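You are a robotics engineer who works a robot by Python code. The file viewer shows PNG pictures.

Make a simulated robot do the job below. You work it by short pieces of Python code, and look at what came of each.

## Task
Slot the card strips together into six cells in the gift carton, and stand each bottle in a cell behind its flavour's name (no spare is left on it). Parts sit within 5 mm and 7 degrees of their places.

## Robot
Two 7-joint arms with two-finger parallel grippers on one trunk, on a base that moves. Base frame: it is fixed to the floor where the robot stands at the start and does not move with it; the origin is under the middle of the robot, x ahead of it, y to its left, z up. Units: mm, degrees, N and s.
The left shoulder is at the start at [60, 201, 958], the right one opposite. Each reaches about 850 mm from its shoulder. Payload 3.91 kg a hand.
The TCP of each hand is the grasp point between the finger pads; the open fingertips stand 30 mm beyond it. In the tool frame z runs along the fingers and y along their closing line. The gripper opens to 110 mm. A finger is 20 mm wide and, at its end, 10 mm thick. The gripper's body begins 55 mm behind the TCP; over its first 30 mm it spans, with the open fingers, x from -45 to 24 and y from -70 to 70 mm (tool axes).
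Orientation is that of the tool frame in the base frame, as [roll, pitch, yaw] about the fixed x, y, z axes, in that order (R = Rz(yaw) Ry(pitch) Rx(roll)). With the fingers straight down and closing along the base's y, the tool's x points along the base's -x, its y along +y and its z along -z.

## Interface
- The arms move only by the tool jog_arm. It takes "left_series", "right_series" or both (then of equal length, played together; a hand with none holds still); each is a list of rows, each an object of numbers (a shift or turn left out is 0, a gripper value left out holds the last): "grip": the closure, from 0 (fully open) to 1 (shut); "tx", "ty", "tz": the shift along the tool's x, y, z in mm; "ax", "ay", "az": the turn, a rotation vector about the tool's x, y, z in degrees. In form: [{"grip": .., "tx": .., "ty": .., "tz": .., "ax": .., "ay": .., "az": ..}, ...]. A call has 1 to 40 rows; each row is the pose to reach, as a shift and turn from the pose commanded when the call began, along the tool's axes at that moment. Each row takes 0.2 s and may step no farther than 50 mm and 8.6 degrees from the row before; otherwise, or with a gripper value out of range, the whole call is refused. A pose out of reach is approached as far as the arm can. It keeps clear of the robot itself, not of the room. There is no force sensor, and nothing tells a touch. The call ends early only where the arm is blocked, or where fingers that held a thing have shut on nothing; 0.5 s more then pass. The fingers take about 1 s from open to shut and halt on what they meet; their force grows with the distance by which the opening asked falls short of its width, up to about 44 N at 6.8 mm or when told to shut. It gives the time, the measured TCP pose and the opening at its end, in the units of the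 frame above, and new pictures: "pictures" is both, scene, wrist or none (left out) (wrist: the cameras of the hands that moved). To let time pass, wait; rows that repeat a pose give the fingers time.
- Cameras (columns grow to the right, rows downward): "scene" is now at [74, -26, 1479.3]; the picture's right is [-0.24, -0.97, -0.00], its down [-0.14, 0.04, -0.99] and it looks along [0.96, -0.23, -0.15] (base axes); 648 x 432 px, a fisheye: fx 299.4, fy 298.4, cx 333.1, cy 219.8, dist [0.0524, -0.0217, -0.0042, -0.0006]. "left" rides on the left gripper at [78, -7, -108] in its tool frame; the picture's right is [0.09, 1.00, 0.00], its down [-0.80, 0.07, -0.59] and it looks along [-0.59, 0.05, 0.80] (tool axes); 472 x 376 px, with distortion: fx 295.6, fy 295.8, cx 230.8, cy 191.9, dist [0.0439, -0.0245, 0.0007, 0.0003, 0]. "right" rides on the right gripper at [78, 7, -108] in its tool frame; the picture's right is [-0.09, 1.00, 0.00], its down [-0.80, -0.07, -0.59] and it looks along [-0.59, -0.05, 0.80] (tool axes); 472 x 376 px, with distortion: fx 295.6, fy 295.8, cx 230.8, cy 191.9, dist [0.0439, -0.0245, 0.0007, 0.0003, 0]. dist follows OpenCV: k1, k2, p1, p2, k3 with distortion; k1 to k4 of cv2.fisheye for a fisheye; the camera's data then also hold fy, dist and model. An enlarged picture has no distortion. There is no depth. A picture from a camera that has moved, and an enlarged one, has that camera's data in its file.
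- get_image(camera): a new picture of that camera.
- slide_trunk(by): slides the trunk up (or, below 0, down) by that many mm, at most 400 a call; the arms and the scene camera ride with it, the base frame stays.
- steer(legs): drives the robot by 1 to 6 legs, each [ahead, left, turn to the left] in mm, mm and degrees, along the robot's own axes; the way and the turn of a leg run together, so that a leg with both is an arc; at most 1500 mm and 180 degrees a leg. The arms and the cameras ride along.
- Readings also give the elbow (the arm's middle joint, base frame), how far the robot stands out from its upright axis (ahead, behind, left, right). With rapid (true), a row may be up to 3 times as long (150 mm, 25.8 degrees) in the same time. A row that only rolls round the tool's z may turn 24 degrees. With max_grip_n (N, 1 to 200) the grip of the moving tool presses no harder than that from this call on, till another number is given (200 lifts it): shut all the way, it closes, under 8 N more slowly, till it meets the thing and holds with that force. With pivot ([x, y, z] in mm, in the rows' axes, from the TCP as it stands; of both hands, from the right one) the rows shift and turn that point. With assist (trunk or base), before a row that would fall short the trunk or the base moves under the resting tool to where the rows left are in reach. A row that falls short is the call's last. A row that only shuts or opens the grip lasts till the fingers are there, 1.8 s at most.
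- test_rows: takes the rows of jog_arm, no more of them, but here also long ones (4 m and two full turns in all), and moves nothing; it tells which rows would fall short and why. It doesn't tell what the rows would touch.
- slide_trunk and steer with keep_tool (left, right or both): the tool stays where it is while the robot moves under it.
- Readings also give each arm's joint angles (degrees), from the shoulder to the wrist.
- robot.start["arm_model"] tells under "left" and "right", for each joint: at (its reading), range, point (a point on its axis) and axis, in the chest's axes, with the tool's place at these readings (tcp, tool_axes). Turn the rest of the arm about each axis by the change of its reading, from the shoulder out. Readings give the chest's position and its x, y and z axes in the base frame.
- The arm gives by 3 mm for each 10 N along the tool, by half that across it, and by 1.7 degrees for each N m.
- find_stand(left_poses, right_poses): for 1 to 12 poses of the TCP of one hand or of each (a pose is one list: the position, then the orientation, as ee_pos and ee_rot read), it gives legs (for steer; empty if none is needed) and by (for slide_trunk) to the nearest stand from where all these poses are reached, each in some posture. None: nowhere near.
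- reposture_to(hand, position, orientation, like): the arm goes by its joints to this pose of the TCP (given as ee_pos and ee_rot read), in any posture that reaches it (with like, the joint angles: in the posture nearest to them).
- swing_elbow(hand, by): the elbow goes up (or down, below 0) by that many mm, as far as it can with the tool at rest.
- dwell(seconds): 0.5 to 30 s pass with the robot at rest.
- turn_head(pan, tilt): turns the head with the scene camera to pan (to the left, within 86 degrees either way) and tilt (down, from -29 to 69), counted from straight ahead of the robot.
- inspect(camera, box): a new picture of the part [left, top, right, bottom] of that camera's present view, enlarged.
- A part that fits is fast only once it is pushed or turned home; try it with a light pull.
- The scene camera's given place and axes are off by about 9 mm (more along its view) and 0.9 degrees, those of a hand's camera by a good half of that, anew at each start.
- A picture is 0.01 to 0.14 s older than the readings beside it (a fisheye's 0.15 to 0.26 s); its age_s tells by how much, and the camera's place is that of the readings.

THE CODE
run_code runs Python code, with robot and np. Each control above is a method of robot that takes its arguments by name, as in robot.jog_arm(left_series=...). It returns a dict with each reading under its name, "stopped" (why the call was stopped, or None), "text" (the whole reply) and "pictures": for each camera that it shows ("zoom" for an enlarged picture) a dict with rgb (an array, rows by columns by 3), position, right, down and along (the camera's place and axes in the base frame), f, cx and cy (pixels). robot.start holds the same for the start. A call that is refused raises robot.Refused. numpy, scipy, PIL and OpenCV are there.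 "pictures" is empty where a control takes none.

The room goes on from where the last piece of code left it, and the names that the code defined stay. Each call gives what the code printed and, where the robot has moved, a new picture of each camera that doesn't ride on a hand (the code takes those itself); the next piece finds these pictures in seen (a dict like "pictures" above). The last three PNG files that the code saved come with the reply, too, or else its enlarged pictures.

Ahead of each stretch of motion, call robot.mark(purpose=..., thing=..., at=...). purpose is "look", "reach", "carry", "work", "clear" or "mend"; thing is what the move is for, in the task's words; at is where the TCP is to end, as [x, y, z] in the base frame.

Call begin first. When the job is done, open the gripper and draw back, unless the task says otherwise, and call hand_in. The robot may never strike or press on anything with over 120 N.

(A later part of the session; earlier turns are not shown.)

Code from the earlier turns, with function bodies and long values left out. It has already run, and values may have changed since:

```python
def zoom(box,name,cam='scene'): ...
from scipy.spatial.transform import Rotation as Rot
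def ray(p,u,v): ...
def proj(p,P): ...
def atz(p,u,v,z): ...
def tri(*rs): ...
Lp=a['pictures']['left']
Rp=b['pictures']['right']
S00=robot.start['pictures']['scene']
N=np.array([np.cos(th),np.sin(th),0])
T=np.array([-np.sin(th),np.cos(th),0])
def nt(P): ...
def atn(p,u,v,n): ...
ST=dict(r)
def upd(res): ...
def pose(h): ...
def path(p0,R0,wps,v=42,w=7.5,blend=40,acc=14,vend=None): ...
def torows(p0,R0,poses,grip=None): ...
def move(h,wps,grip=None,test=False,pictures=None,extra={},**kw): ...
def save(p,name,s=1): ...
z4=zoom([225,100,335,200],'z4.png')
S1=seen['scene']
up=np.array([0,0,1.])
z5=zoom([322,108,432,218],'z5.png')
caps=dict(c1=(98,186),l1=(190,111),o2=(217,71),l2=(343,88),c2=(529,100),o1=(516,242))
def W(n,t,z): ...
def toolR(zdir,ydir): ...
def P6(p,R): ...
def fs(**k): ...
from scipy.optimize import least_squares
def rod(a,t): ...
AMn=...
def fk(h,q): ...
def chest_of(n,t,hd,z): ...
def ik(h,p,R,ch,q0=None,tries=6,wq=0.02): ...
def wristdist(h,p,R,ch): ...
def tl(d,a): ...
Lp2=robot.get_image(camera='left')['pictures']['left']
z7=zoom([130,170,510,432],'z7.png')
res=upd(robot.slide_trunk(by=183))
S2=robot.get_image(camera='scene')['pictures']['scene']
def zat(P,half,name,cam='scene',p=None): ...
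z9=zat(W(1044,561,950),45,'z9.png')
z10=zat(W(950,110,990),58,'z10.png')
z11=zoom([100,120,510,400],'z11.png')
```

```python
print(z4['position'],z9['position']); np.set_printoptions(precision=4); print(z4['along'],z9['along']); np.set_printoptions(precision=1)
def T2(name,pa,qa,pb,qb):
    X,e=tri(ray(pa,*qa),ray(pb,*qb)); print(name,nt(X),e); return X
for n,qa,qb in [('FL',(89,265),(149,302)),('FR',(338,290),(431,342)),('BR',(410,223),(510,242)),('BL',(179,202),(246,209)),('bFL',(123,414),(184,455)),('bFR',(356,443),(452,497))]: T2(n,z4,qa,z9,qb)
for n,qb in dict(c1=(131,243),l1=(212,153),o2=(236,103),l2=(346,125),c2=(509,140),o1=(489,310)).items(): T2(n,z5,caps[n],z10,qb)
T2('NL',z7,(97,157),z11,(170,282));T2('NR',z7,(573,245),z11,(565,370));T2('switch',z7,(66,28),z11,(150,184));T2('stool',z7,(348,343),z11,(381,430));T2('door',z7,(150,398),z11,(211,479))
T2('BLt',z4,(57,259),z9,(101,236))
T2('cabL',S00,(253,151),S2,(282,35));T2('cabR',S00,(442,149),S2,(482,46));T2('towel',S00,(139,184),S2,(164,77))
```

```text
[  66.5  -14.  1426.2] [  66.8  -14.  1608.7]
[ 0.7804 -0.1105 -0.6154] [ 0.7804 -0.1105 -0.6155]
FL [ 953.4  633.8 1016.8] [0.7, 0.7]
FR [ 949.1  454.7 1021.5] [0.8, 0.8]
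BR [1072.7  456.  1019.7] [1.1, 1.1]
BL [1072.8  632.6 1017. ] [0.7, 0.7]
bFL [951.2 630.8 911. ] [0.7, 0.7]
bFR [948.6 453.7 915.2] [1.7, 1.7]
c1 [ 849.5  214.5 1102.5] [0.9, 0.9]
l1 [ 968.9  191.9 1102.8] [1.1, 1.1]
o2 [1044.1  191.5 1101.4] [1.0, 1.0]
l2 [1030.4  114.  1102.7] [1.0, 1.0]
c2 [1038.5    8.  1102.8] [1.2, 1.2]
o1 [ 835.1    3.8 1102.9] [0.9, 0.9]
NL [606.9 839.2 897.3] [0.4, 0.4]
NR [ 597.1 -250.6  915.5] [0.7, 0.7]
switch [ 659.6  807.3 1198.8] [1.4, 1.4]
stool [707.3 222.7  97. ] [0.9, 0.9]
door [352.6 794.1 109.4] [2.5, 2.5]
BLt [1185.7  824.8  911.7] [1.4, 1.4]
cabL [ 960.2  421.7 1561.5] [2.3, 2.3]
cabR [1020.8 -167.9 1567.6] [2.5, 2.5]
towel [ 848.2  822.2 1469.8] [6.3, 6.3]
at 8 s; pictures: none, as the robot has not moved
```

```python
def arc_leg(n,t,hd):
    x,y,h=ST['robot x, y, heading']; d=Rot.from_euler('z',-h,degrees=True).apply(W(n,t,0)-np.array([x,y,0]))
    return [float(d[0]),float(d[1]),float(hd-h)]
leg=arc_leg(230,420,-22); print(leg)
# "ahead/left along the robot's own axes, way and turn run together": where would either reading of that land?
a_=np.radians(leg[2]); Vm=np.array([[np.sin(a_),-(1-np.cos(a_))],[1-np.cos(a_),np.sin(a_)]])/a_
print('if arc',nt(np.r_[Vm@np.array(leg[:2]),0]))
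tw=np.linalg.solve(Vm,np.array(leg[:2])); print('twist',tw,'if chord',nt(np.r_[tw,0]))
robot.mark(purpose="reach",thing="long card strip",at=W(570,85,1383).tolist())
res=upd(robot.steer(legs=[[float(tw[0]),float(tw[1]),leg[2]]])); print(res['text'])
x,y,h=ST['robot x, y, heading']; print(nt(np.array([x,y,0])),nt(np.array(ST['chest position'])))
S3=res['pictures']['scene']
z12=zat(W(1015,548,960),50,'z12.png'); z13=zat(W(930,110,1000),70,'z13.png'); z14=zoom([130,120,560,420],'z14.png')
```

```text
[381.52111432305344, 286.00028576570827, -22.2]
if arc [308.  360.1   0. ]
twist [321.3 356.3] if chord [151.  455.4   0. ]
time: 11.3
left_ee_pos: [757.4, 418.0, 1386.6]
left_ee_rot: [179.9, -0.1, 157.6]
left_width: 110.1
left_joint angles: [-122.1, 18.3, -126.2, 76.6, -5.8, 112.5, -7.6]
left_elbow: [479.4, 490.0, 1473.1]
right_ee_pos: [561.8, -165.4, 1383.4]
right_ee_rot: [179.9, -0.1, 157.5]
right_width: 109.8
right_joint angles: [21.1, -2.0, 23.0, 66.5, -21.2, 114.5, -7.0]
right_elbow: [313.3, -24.0, 1461.6]
trunk travel left (down, up): [-585.0, 5.0]
robot x, y, heading: [388.1, 279.3, -22.1]
stands out: [377.0, 287.0, 335.0, 418.0]
chest position: [388.0, 281.0, 1142.0]
chest axes: [[0.9249, -0.3801, -0.001], [0.3801, 0.9249, 0.0001], [0.0008, -0.0005, 1.0]]
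head pan, tilt: [-8.1, 37.9]
[243.1 411.7   0. ] [ 242.3  413.3 1142. ]
at 11 s; pictures: scene, z12.png, z13.png, z14.png
```

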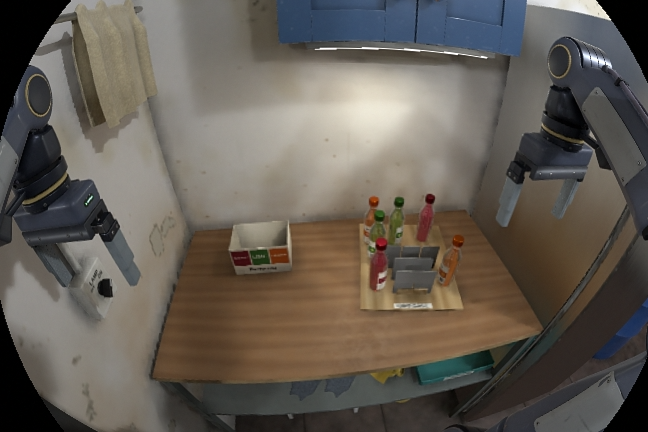

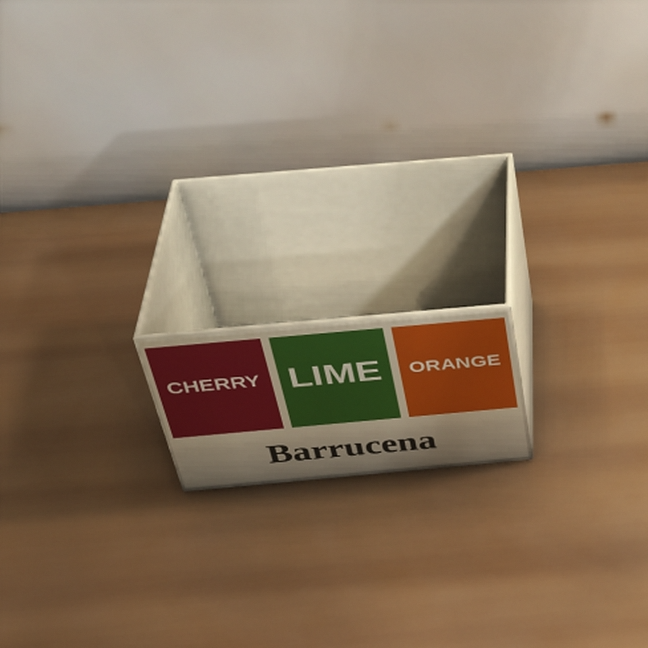

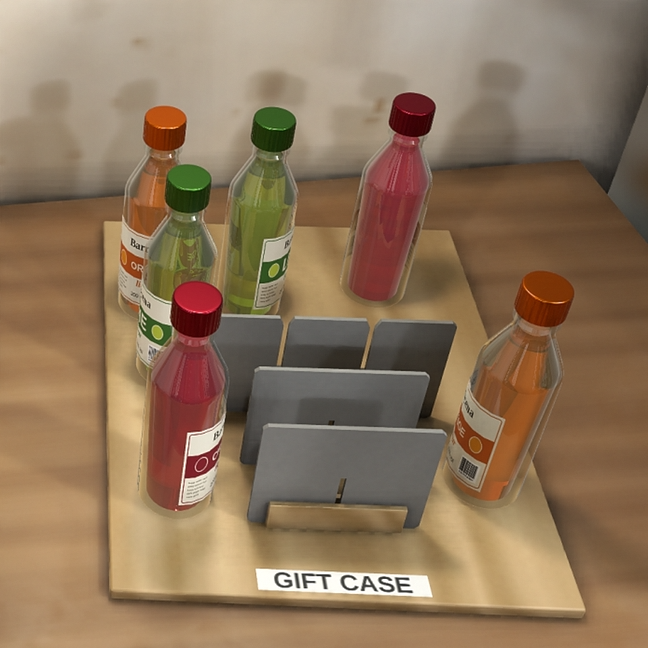

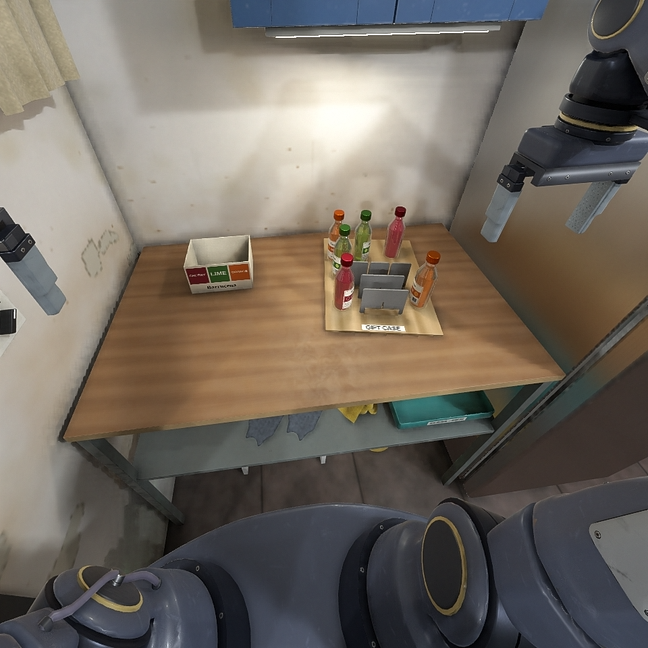

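```python
def cam_RT(p):
    R=np.c_[p['right'],p['down'],p['along']]; U,_,Vt=np.linalg.svd(R); return U@Vt,np.array(p['position'],float)
def camdir(p,u,v):
    o,d=ray(p,u,v); return cam_RT(p)[0].T@d
obs=[]
def O(name,view,p,u,v,s=1.0): obs.append((name,view,cam_RT(p),camdir(p,u,v),s/p['f']))
for n,qa,qb,qc in [('FL',(89,265),(149,302),(134,339)),('FR',(338,290),(431,342),(511,308)),('BR',(410,223),(510,242),(513,153)),('BL',(179,202),(246,209),(173,180)),('bFL',(123,414),(184,455),(184,489)),('bFR',(356,443),(452,497),(532,458))]:
    O(n,0,z4,*qa,1.5);O(n,1,z9,*qb,1.5);O(n,2,z12,*qc,1.5)
cb_=dict(c1=(131,243),l1=(212,153),o2=(236,103),l2=(346,125),c2=(509,140),o1=(489,310)); cc_=dict(c1=(198,297),l1=(189,177),o2=(165,118),l2=(274,118),c2=(414,104),o1=(548,286))
for n in caps: O(n,0,z5,*caps[n],1.5);O(n,1,z10,*cb_[n],1.5);O(n,2,z13,*cc_[n],1.5)
for n,qs in dict(NL=[(97,157),(170,282),(64,437)],NR=[(573,245),(565,370),(565,375)],legL=[(199,338),(252,425),(180,525)],legR=[(476,419),(491,499),(447,486)],stool=[(348,343),(381,430),(323,464)],BRt=[(539,101),(547,227),(443,224)],trNL=[(334,147),(370,271),(326,329)],trNR=[(451,177),(467,303),(443,333)]).items():
    for i,(p_,q) in enumerate(zip((z7,z11,z14),qs)): O(n,i,p_,*q,1.2)
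for n,qs in dict(sw=[(131,118),(147,170),(107,288)],cabL=[None,(282,35),(279,42)],cabR=[None,(482,46),(520,54)],towel=[None,(164,77),(109,127)]).items():
    for i,(p_,q) in enumerate(zip((S1,S2,S3),qs)):
        if q: O(n,i,p_,*q,1.5)
names=sorted({o[0] for o in obs})
X0=[tri(*[(o[2][1],o[2][0]@o[3]) for o in obs if o[0]==n])[0] for n in names]
def f(x):
    dR=Rot.from_rotvec(x[:3],degrees=True).as_matrix(); dt=x[3:6]; V=x[6:24].reshape(3,6); X=dict(zip(names,x[24:].reshape(-1,3))); r=[x[:3]/0.6,dt/6,V[0]/[1,1,1,.05,.05,.05],V[1]/[1,1,1,.05,.05,.05],V[2]/[2,2,1,.05,.05,.15]]
    for n,vw,(R,t),d,s in obs:
        Rv=Rot.from_rotvec(V[vw,3:],degrees=True).as_matrix()
        c=(Rv@R@dR).T@(X[n]-t-R@dt-V[vw,:3]); r.append((c/np.linalg.norm(c)-d)/s)
    r.append([X[k][2]/3 for k in('legL','legR','stool')]); zs=np.array([X[k][2] for k in('NL','NR','BRt','bFL','bFR')]); r.append((zs-zs.mean())/1)
    zs=np.array([X[k][2] for k in caps]); r.append((zs-zs.mean())/.5)
    r.append((X['FL']-X['bFL'])[:2]/.5);r.append((X['FR']-X['bFR'])[:2]/.5)
    return np.concatenate(r)
s=least_squares(f,np.r_[np.zeros(24),np.ravel(X0)]); np.set_printoptions(precision=2); print(s.cost,len(s.fun),s.x[:6],s.x[6:24].reshape(3,6)); np.set_printoptions(precision=1)
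XB=dict(zip(names,s.x[24:].reshape(-1,3)))
for n in names: print(n,nt(XB[n]))
```

```text
10.282908187752463 249 [-0.06 -0.55  0.35 -1.75  1.34  0.31] [[-0.16  0.02 -0.03 -0.    0.02 -0.  ]
 [ 0.03 -0.02  0.11  0.   -0.01 -0.  ]
 [ 0.53 -0.01 -0.12 -0.   -0.    0.03]]
BL [1075.2  647.8 1014.3]
BR [1072.6  468.4 1016.8]
BRt [1185.6 -245.1  908.3]
FL [ 952.7  647.  1015.7]
FR [ 952.1  468.8 1016.4]
NL [597.7 844.5 908.2]
NR [ 596.8 -241.6  908.2]
bFL [952.7 646.9 908.1]
bFR [952.1 468.9 908.8]
c1 [ 849.7  224.1 1098.3]
c2 [1034.7   17.4 1098.3]
cabL [ 984.6  442.3 1560.1]
cabR [ 986.6 -153.6 1564.7]
l1 [ 968.2  201.4 1098.4]
l2 [1029.4  123.6 1098.2]
legL [604.7 837.6   0.1]
legR [ 607.6 -236.9    0.1]
o1 [ 833.1   12.4 1098.3]
o2 [1040.5  201.  1098.3]
stool [741.4 255.7   0.2]
sw [ 647.4  815.7 1213.8]
towel [ 716.8  701.3 1497.7]
trNL [781.1 280.6 916.3]
trNR [730.8 -11.2 917.7]
at 11 s; pictures: none, as the robot has not moved
```

```python
CAL={'scene':s.x[:6].copy(),'left':np.zeros(6),'right':np.zeros(6)}
def cor(p,cam='scene',x=None):
    x=CAL[cam] if x is None else x
    R,t=cam_RT(p); R2=R@Rot.from_rotvec(x[:3],degrees=True).as_matrix(); q=dict(p); q.update(right=R2[:,0],down=R2[:,1],along=R2[:,2],position=t+R@x[3:6]); return q
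z15=zat(W(865,112,975),34,'z15.png')
for n,qa,qb in [('s1TL',(186,402),(264,424)),('s1TR',(365,448),(447,431)),('s1BL',(183,520),(247,522)),('s1BR',(351,568),(420,529)),('s2TL',(217,357),(256,367)),('s2TR',(391,401),(430,373)),('slotL',(287,327),(286,317)),('slotR',(375,348),(372,319))]:
    T2(n,cor(z10),qa,cor(z13),qb)
print(nt(atz(cor(z13),457,322,1004)),nt(atz(cor(z10),205,307,1004)))
Rp2=robot.get_image(camera='right')['pictures']['right']; save(Rp2,'r2.png',2)
Lp3=robot.get_image(camera='left')['pictures']['left']; save(Lp3,'l3.png',2)
```

```text
s1TL [ 820.   180.5 1010.4] [1.5, 1.5]
s1TR [ 800.6   69.  1011.9] [0.2, 0.2]
s1BL [819.4 180.2 913.8] [1.3, 1.3]
s1BR [797.3  68.5 918.5] [0.5, 0.5]
s2TL [ 868.1  172.1 1011.7] [1.3, 1.3]
s2TR [ 849.8   60.4 1011.9] [0.4, 0.4]
slotL [ 916.6  136.4 1008. ] [0.9, 0.9]
slotR [ 907.7   77.9 1007.9] [0.6, 0.6]
[ 902.2   18.1 1004. ] [ 929.6  194.3 1004. ]
at 11 s; pictures: z15.png, r2.png, l3.png
```

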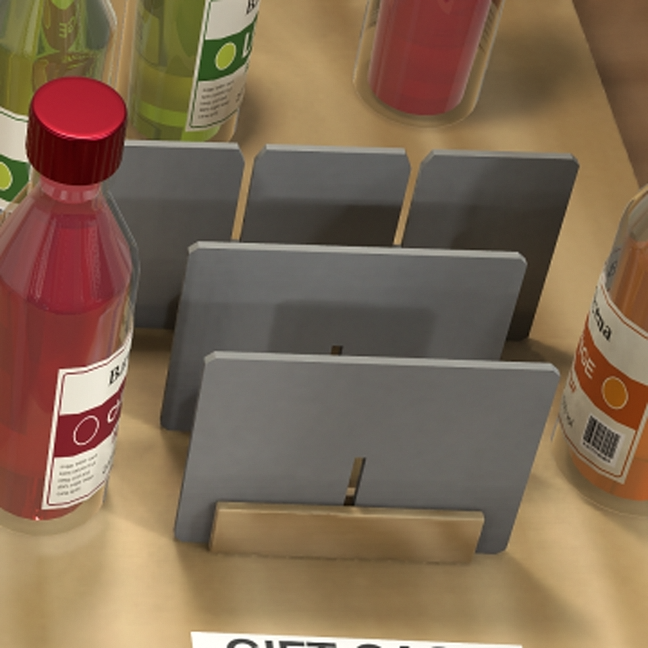

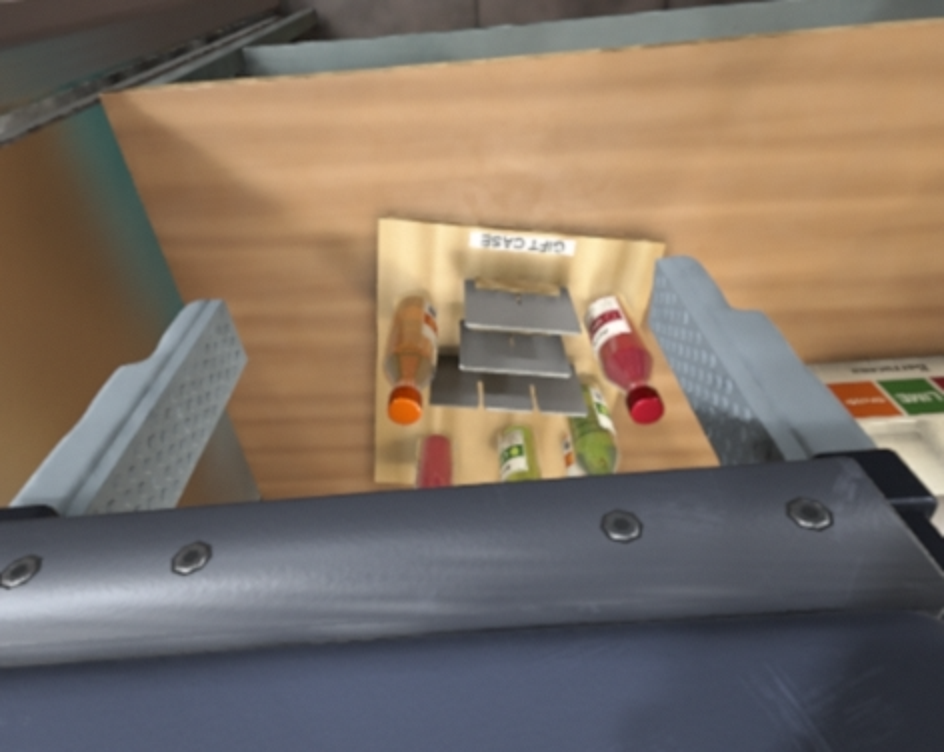

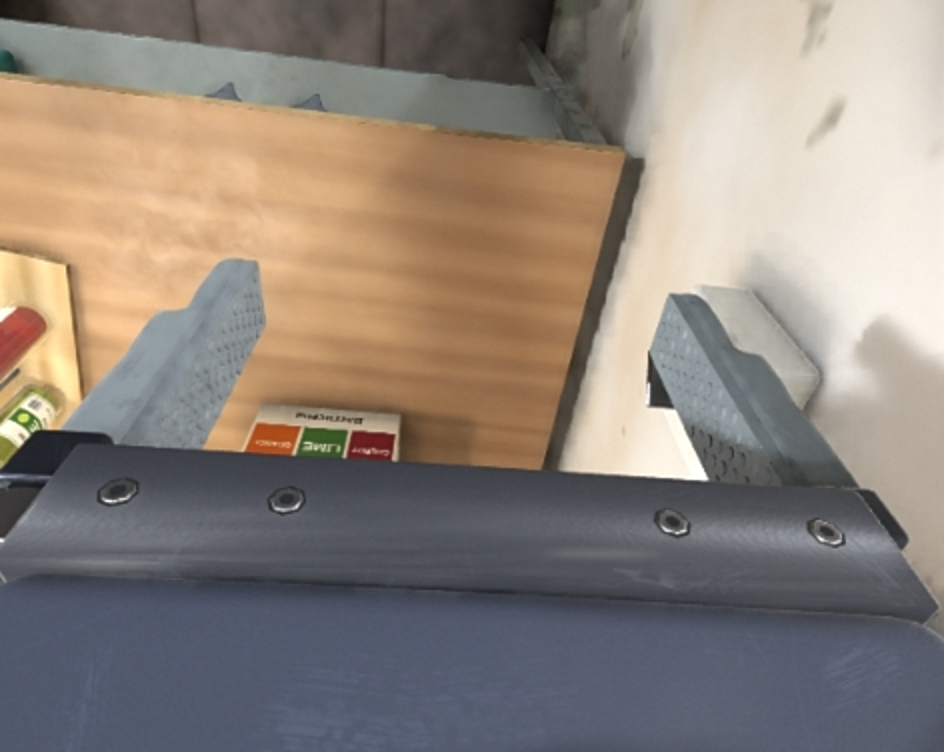

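```python
ra=np.radians(9.8); Tr=T*np.cos(ra)+N*np.sin(ra); Nr=N*np.cos(ra)-T*np.sin(ra)
zr1=zoom([180,95,350,255],'zr1.png','right'); zl1=zoom([110,170,215,260],'zl1.png','left')
zh=zoom([480,30,620,230],'zh.png'); zh2=zoom([0,120,160,300],'zh2.png')
def swivel(h,q):
    _,_,P,_=fk(h,q); s_,e,w=P[1],P[3],P[5]; a=(w-s_)/np.linalg.norm(w-s_); u=up-a*(a@up);u/=np.linalg.norm(u); l=np.cross(u,a)
    return np.degrees(np.arctan2((e-s_)@l,(e-s_)@u))
def iks(h,p,R,ch,sw,q0):
    c,Rc=ch; pl=Rc.T@(p-c); Rl=Rc.T@R.as_matrix(); m=AMn[h]; best=None
    for d7 in (0,120,-120):
        qs=np.array(q0,float); qs[6]+=d7; qs=np.clip(qs,m['rng'][:,0]+2,m['rng'][:,1]-2)
        def f(q):
            a,Ra,_,_=fk(h,q); return np.r_[a-pl,300*Rot.from_matrix(Ra@Rl.T).as_rotvec(),0.1*(swivel(h,q)-sw)]
        s=least_squares(f,qs,bounds=(m['rng'][:,0]+1,m['rng'][:,1]-1),max_nfev=40); e=np.linalg.norm(s.fun[:6])
        if best is None or e<best[0]: best=(e,s.x)
        if e<1: break
    return best
def rep(h,name,p,R,ch,sw=0,q0=None):
    q0=q0 if q0 is not None else ([0,50,0,60,0,60,0] if h=='right' else [0,50,0,60,0,60,0])
    e,q=iks(h,p,R,ch,sw,q0); P=fk(h,q)[2]
    print(name,'err %.1f'%e,q.round(0),'sw %.0f'%swivel(h,q),'elbow',nt(ch[0]+ch[1]@P[3]).round(0),'wrist',nt(ch[0]+ch[1]@P[5]).round(0)); return q
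for st in [(395,460,-18)]:
    ch=chest_of(*st,1141); print(st)
    rep('right','pickL',W(912,107,1015),toolR(tl(Tr,18),Nr),ch,-20)
    rep('right','overL',W(1013,558,1135),toolR(tl(T,18),N),ch,-20)
    rep('right','inL',W(1013,558,1010),toolR(tl(T,18),N),ch,-20)
    rep('right','pickS',W(810,125,1015),toolR(tl(-Tr,18),-Nr),ch,-20)
    rep('right','upS',W(810,125,1215),toolR(tl(-Tr,18),-Nr),ch,-20)
    rep('right','overS',W(1013,587,1135),toolR(tl(N,18),-T),ch,-20)
    rep('right','inS',W(1013,529,1010),toolR(tl(N,18),-T),ch,-20)
    rep('right','pickS_b',W(810,125,1015),toolR(tl(Tr,18),Nr),ch,-20)
    rep('right','bot',W(1042,616,1215),toolR(tl(N,35),-T),ch,-20)
    rep('right','botB',W(1042,616,1215),toolR(tl(N+.6*T,30),T-.6*N),ch,-20)
    rep('right','botC',W(1042,616,1215),toolR(tl(N+T*1.4,35),-T+N*1.4),ch,-20)
    rep('left','hold',W(1013,613,1010),toolR(tl(-T,45),-N),ch,0)
    rep('left','holdB',W(1013,613,1010),toolR(tl(-T,40),N),ch,0)
```

```text
(395, 460, -18)
pickL err 0.0 [32. 32.  4. 83. -3. 60. 78.] sw -20 elbow [ 643.   95. 1378.] wrist [ 901.   45. 1210.]
overL err 0.0 [-22.  61.   1.  38.  -3.  81. 118.] sw -20 elbow [ 742.  341. 1333.] wrist [1013.  495. 1330.]
inL err 0.0 [-18.  66.   1.  50.  -4.  63. 115.] sw -20 elbow [ 762.  337. 1303.] wrist [1013.  495. 1205.]
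pickS err 0.0 [ 14.  21.   1. 112. -49.  54. -55.] sw -20 elbow [ 603.  143. 1428.] wrist [ 821.  187. 1210.]
upS err 0.0 [-34.   6. -40.  93. -34.  84. -75.] sw -20 elbow [ 514.  174. 1464.] wrist [ 821.  187. 1410.]
overS err 0.0 [ -31.   61.    3.   43.  -31.   74. -136.] sw -20 elbow [ 716.  381. 1347.] wrist [ 950.  587. 1330.]
inS err 0.0 [ -23.   60.    2.   65.  -37.   52. -131.] sw -20 elbow [ 737.  343. 1338.] wrist [ 950.  529. 1205.]
pickS_b err 0.0 [ 40.  18.   9. 106.  -3.  50.  75.] sw -20 elbow [ 571.  101. 1419.] wrist [ 799.   63. 1210.]
bot err 0.0 [-36.  62.   3.  35. 137. -71.  47.] sw -20 elbow [ 701.  400. 1352.] wrist [ 924.  616. 1383.]
botB err 0.0 [-32.  59.   2.  36. -22.  67.   8.] sw -20 elbow [ 710.  372. 1359.] wrist [ 954.  563. 1393.]
botC err 0.0 [-27.  56.   1.  40.  -5.  61. 156.] sw -20 elbow [ 715.  346. 1364.] wrist [ 974.  520. 1383.]
hold err 0.0 [ -6.  65. -22.  51.  46.  78.  66.] sw 0 elbow [ 734.  714. 1288.] wrist [1013.  758. 1155.]
holdB err 0.0 [  -8.   64.  -22.   52.   41.   76. -112.] sw 0 elbow [ 731.  707. 1296.] wrist [1013.  745. 1167.]
at 11 s; pictures: zl1.png, zh.png, zh2.png
```

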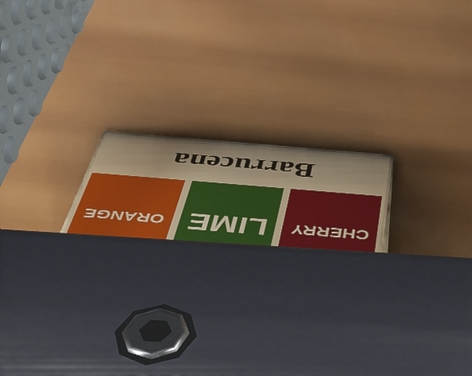

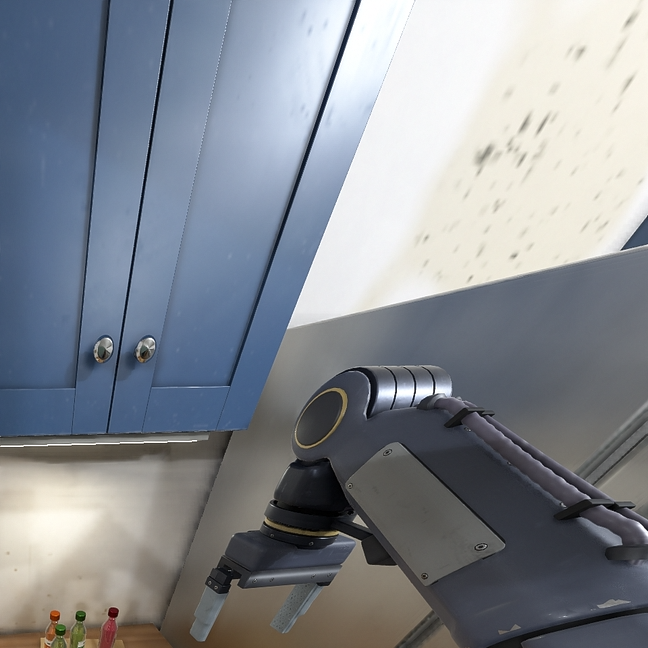

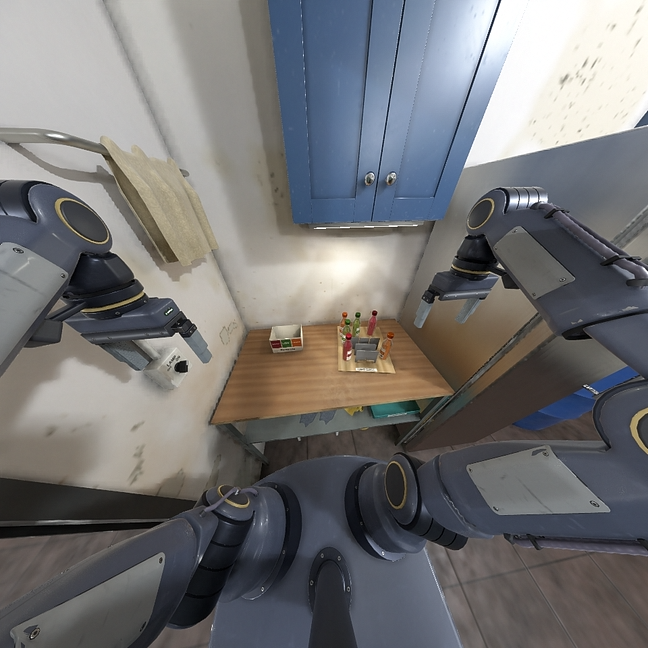

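```python
def chest(): return np.array(ST['chest position'],float), np.array(ST['chest axes'],float).T
c,Rc=chest(); p,R=pose('left')
tgt=c+Rc@np.array([395,178,90.])
robot.mark(purpose="reach",thing="gift carton",at=W(770,690,1232).tolist())
print(swivel('left',ST['left_joint angles']),swivel('right',ST['right_joint angles']))
res=move('left',[(tgt,R)]); print(swivel('left',ST['left_joint angles']),res['stands out'],nt(np.array(res['left_elbow'])))
if res['stands out'][2]<320:
    c,Rc=chest(); d=Rc.T@(W(392,475,c[2])-c); hd=np.degrees(np.arctan2(Rc[1,0],Rc[0,0])); a_=np.radians(-18-hd)
    Vm=np.array([[np.sin(a_),-(1-np.cos(a_))],[1-np.cos(a_),np.sin(a_)]])/a_; tw=np.linalg.solve(Vm,d[:2]); print(tw,np.degrees(a_))
    res=upd(robot.steer(legs=[[float(tw[0]),float(tw[1]),float(np.degrees(a_))]])); print(res['text']); print(nt(chest()[0]))
    S4=res['pictures']['scene']
    z16=zat(W(1013,558,970),50,'z16.png'); z17=zat(W(930,112,1010),78,'z17.png'); z18=zat(W(865,112,975),42,'z18.png')
```

```text
11.555638904063974 -35.58167903144936
8 rows; stopped None pos [ 818.4  296.3 1233.3] err [-2.7  0.9  1.7] roterr [0. 0. 0.] w 110.1 q [-80.9, 25.3, -81.8, 93.2, 5.0, 83.0, -0.7]
-6.6075377870366045 [439.0, 287.0, 287.0, 419.0] [ 317.2  587.3 1476.9]
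[153.2  52.8] 4.338687963483078
time: 17.4
left_ee_pos: [957.2, 322.4, 1233.2]
left_ee_rot: [-180.0, 0.0, 161.5]
left_width: 110.1
left_joint angles: [-80.9, 25.3, -81.9, 93.2, 4.9, 83.0, -0.7]
left_elbow: [659.4, 416.5, 1480.9]
right_ee_pos: [733.3, -154.7, 1383.3]
right_ee_rot: [179.9, 0.0, 161.4]
right_width: 109.8
right_joint angles: [21.1, -2.1, 23.0, 66.6, -21.1, 114.5, -7.0]
right_elbow: [475.6, -32.4, 1459.7]
trunk travel left (down, up): [-585.0, 5.0]
robot x, y, heading: [528.2, 280.4, -18.5]
stands out: [439.0, 287.0, 287.0, 418.0]
chest position: [530.5, 278.4, 1140.7]
chest axes: [[0.9482, -0.3177, -0.0016], [0.3177, 0.9482, 0.0002], [0.0015, -0.0007, 1.0]]
head pan, tilt: [-8.1, 37.9]
stopped in leg 1: the robot was blocked; the commanded pose is now the measured one
[ 373.9  468.2 1140.7]
at 17 s; pictures: scene, z16.png, z17.png, z18.png
```

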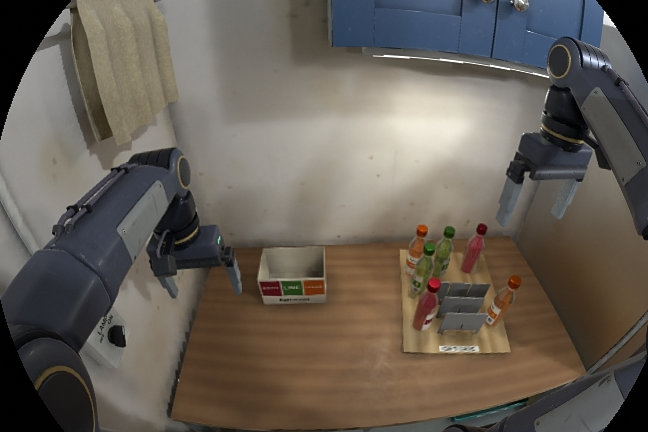

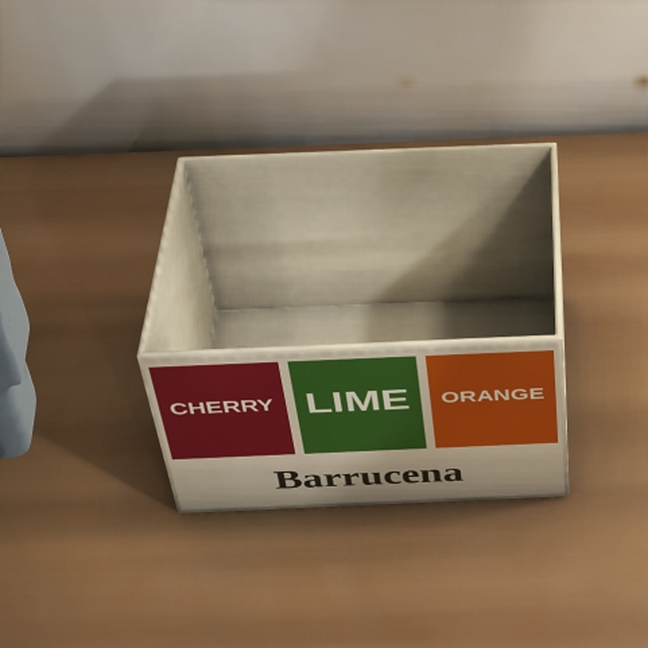

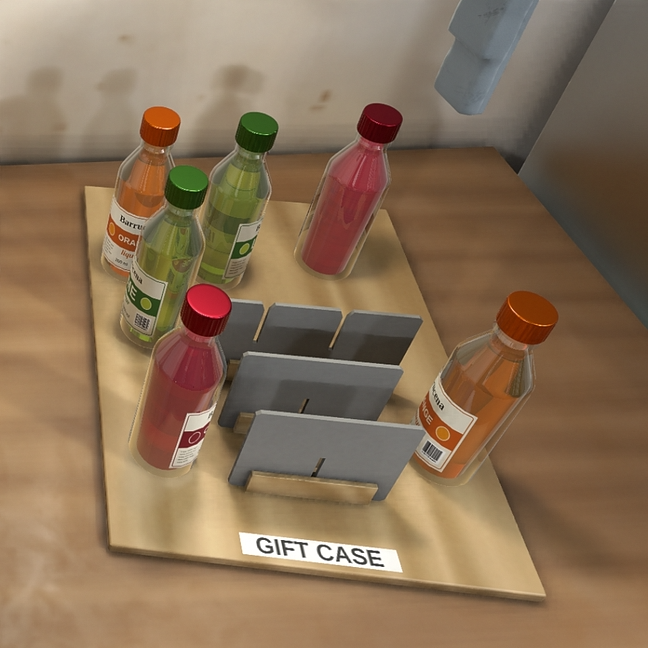

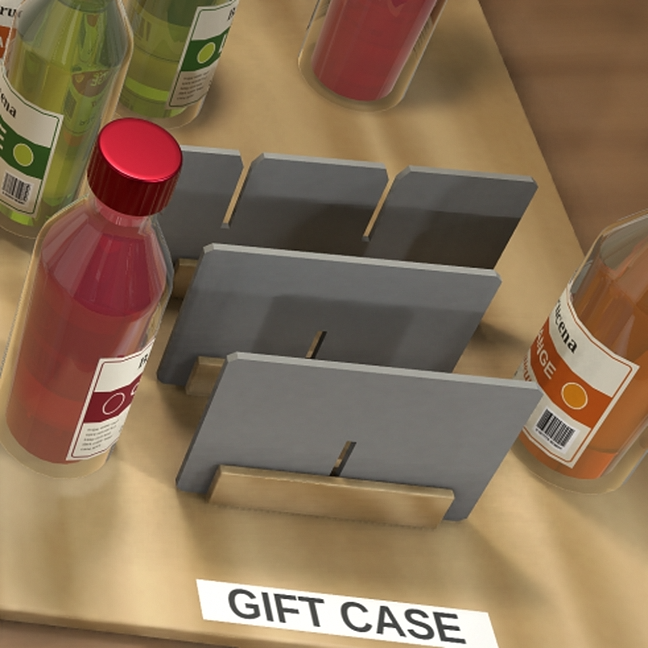

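```python
zw=zoom([150,300,450,432],'zw.png')
ch=chest()
rep('right','overL',W(1013,558,1130),toolR(tl(T,22),N),ch,-20)
rep('right','overS',W(1013,587,1130),toolR(tl(N,20),-T),ch,-20)
rep('right','botB',W(1042,616,1215),toolR(tl(N+.6*T,35),T-.6*N),ch,-20)
rep('right','botC',W(1042,616,1215),toolR(tl(N+T,35),-T+N),ch,-20)
rep('left','hold',W(1013,613,1010),toolR(tl(-T,45),-N),ch,0)
Lp4=robot.get_image(camera='left')['pictures']['left']; save(Lp4,'l4.png',2)
Rp4=robot.get_image(camera='right')['pictures']['right']; save(Rp4,'r4.png',2)
print(nt(atz(cor(z16),138,356,1016)),nt(atz(cor(z16),564,339,1016)),nt(atz(cor(z17),527,309,1098)))
```

```text
overL err 0.0 [-20.  64.   0.  31.   1.  82. 115.] sw -20 elbow [ 732.  345. 1314.] wrist [1013.  481. 1320.]
overS err 0.0 [ -30.   63.    2.   40.  -32.   72. -138.] sw -20 elbow [ 702.  389. 1335.] wrist [ 943.  587. 1323.]
botB err 0.0 [-30.  58.   2.  38. -22.  60.   6.] sw -20 elbow [ 691.  371. 1358.] wrist [ 941.  556. 1383.]
botC err 0.0 [-28.  59.   1.  35. -11.  61. 167.] sw -20 elbow [ 699.  363. 1352.] wrist [ 959.  533. 1383.]
hold err 0.0 [ -5.  68. -22.  43.  45.  81.  69.] sw 0 elbow [ 725.  718. 1267.] wrist [1013.  758. 1155.]
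[ 949.7  644.1 1016. ] [ 948.9  464.8 1016. ] [ 827.3   13.2 1098. ]
at 17 s; pictures: zw.png, l4.png, r4.png
```

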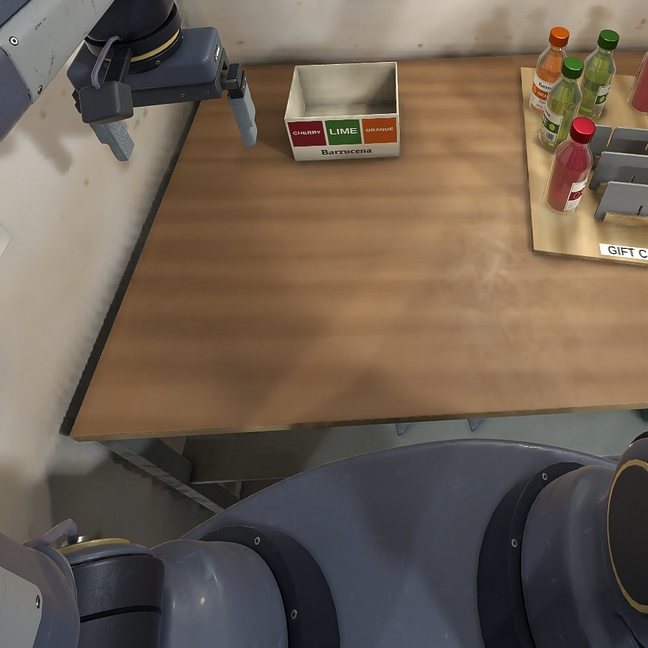

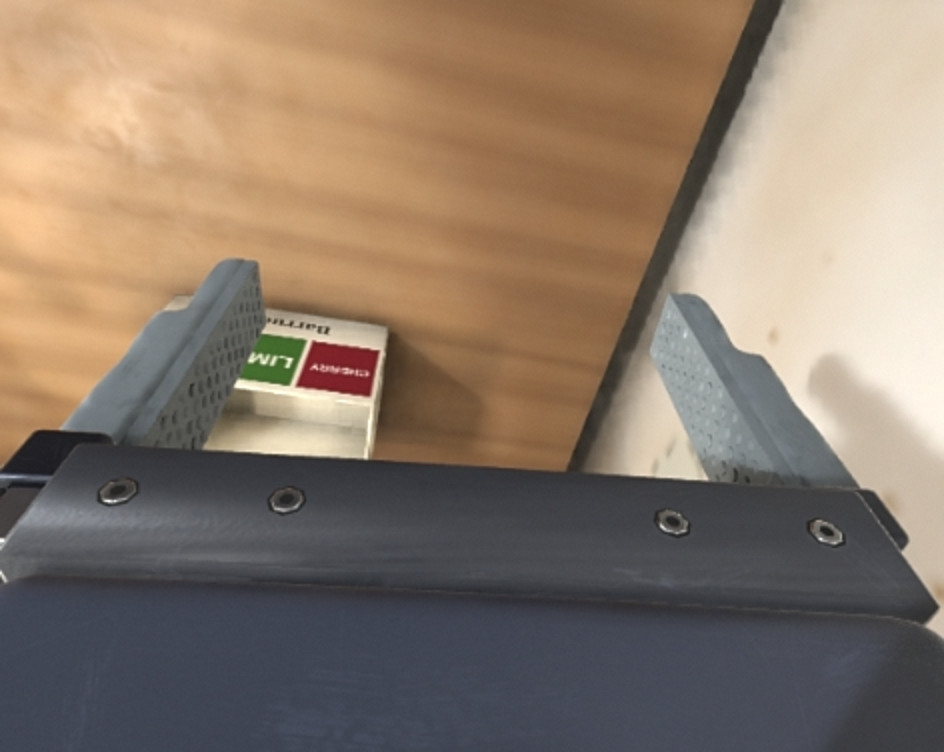

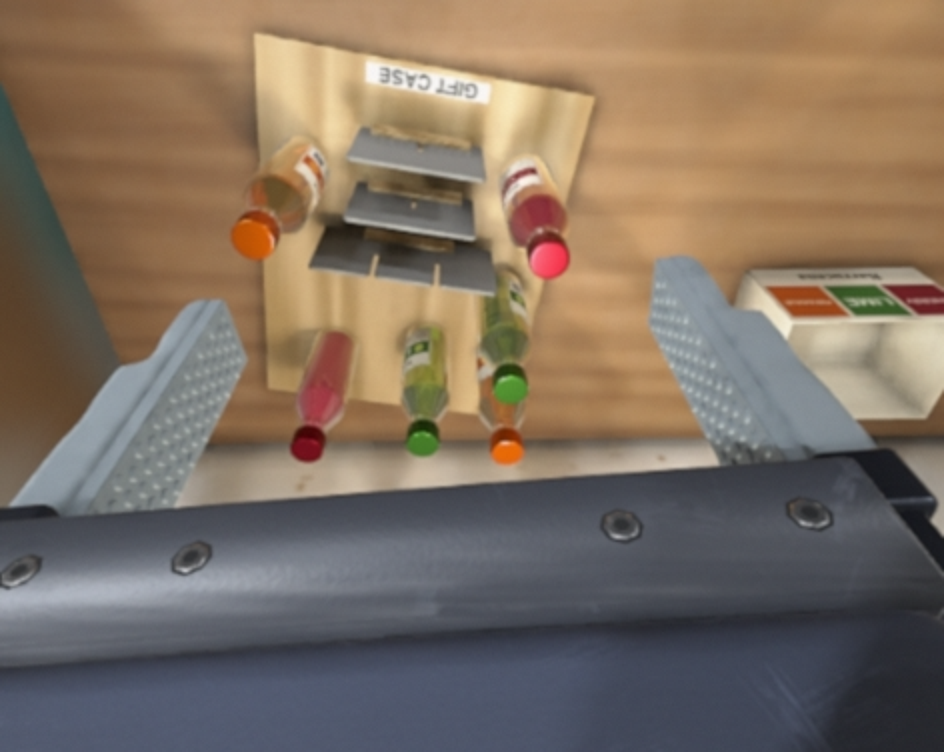

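```python
def zatw(P,half,name,cam,p=None):
    p=p or robot.get_image(camera=cam)['pictures'][cam]
    u,v=proj(p,P)[0]; hw=half*472/376
    u=min(max(u,hw),472-hw); v=min(max(v,half),376-half)
    return zoom([int(u-hw),int(v-half),int(u+hw),int(v+half)],name,cam)
A1=zoom([145,55,265,155],'a1.png','right'); save(A1,'a1.png',2)
A2=zoom([105,10,305,240],'a2.png','right'); save(A2,'a2.png',2)
A3=zoom([360,120,472,220],'a3.png','right'); save(A3,'a3.png',2)
print(A1['f'],A2['f'],A3['f'],A1['position'],Rp4['position'])
```

```text
1123.2 488.6 1123.2 [ 661.4 -125.3 1491.8] [ 661.4 -125.3 1491.8]
at 17 s; pictures: a1.png, a2.png, a3.png
```

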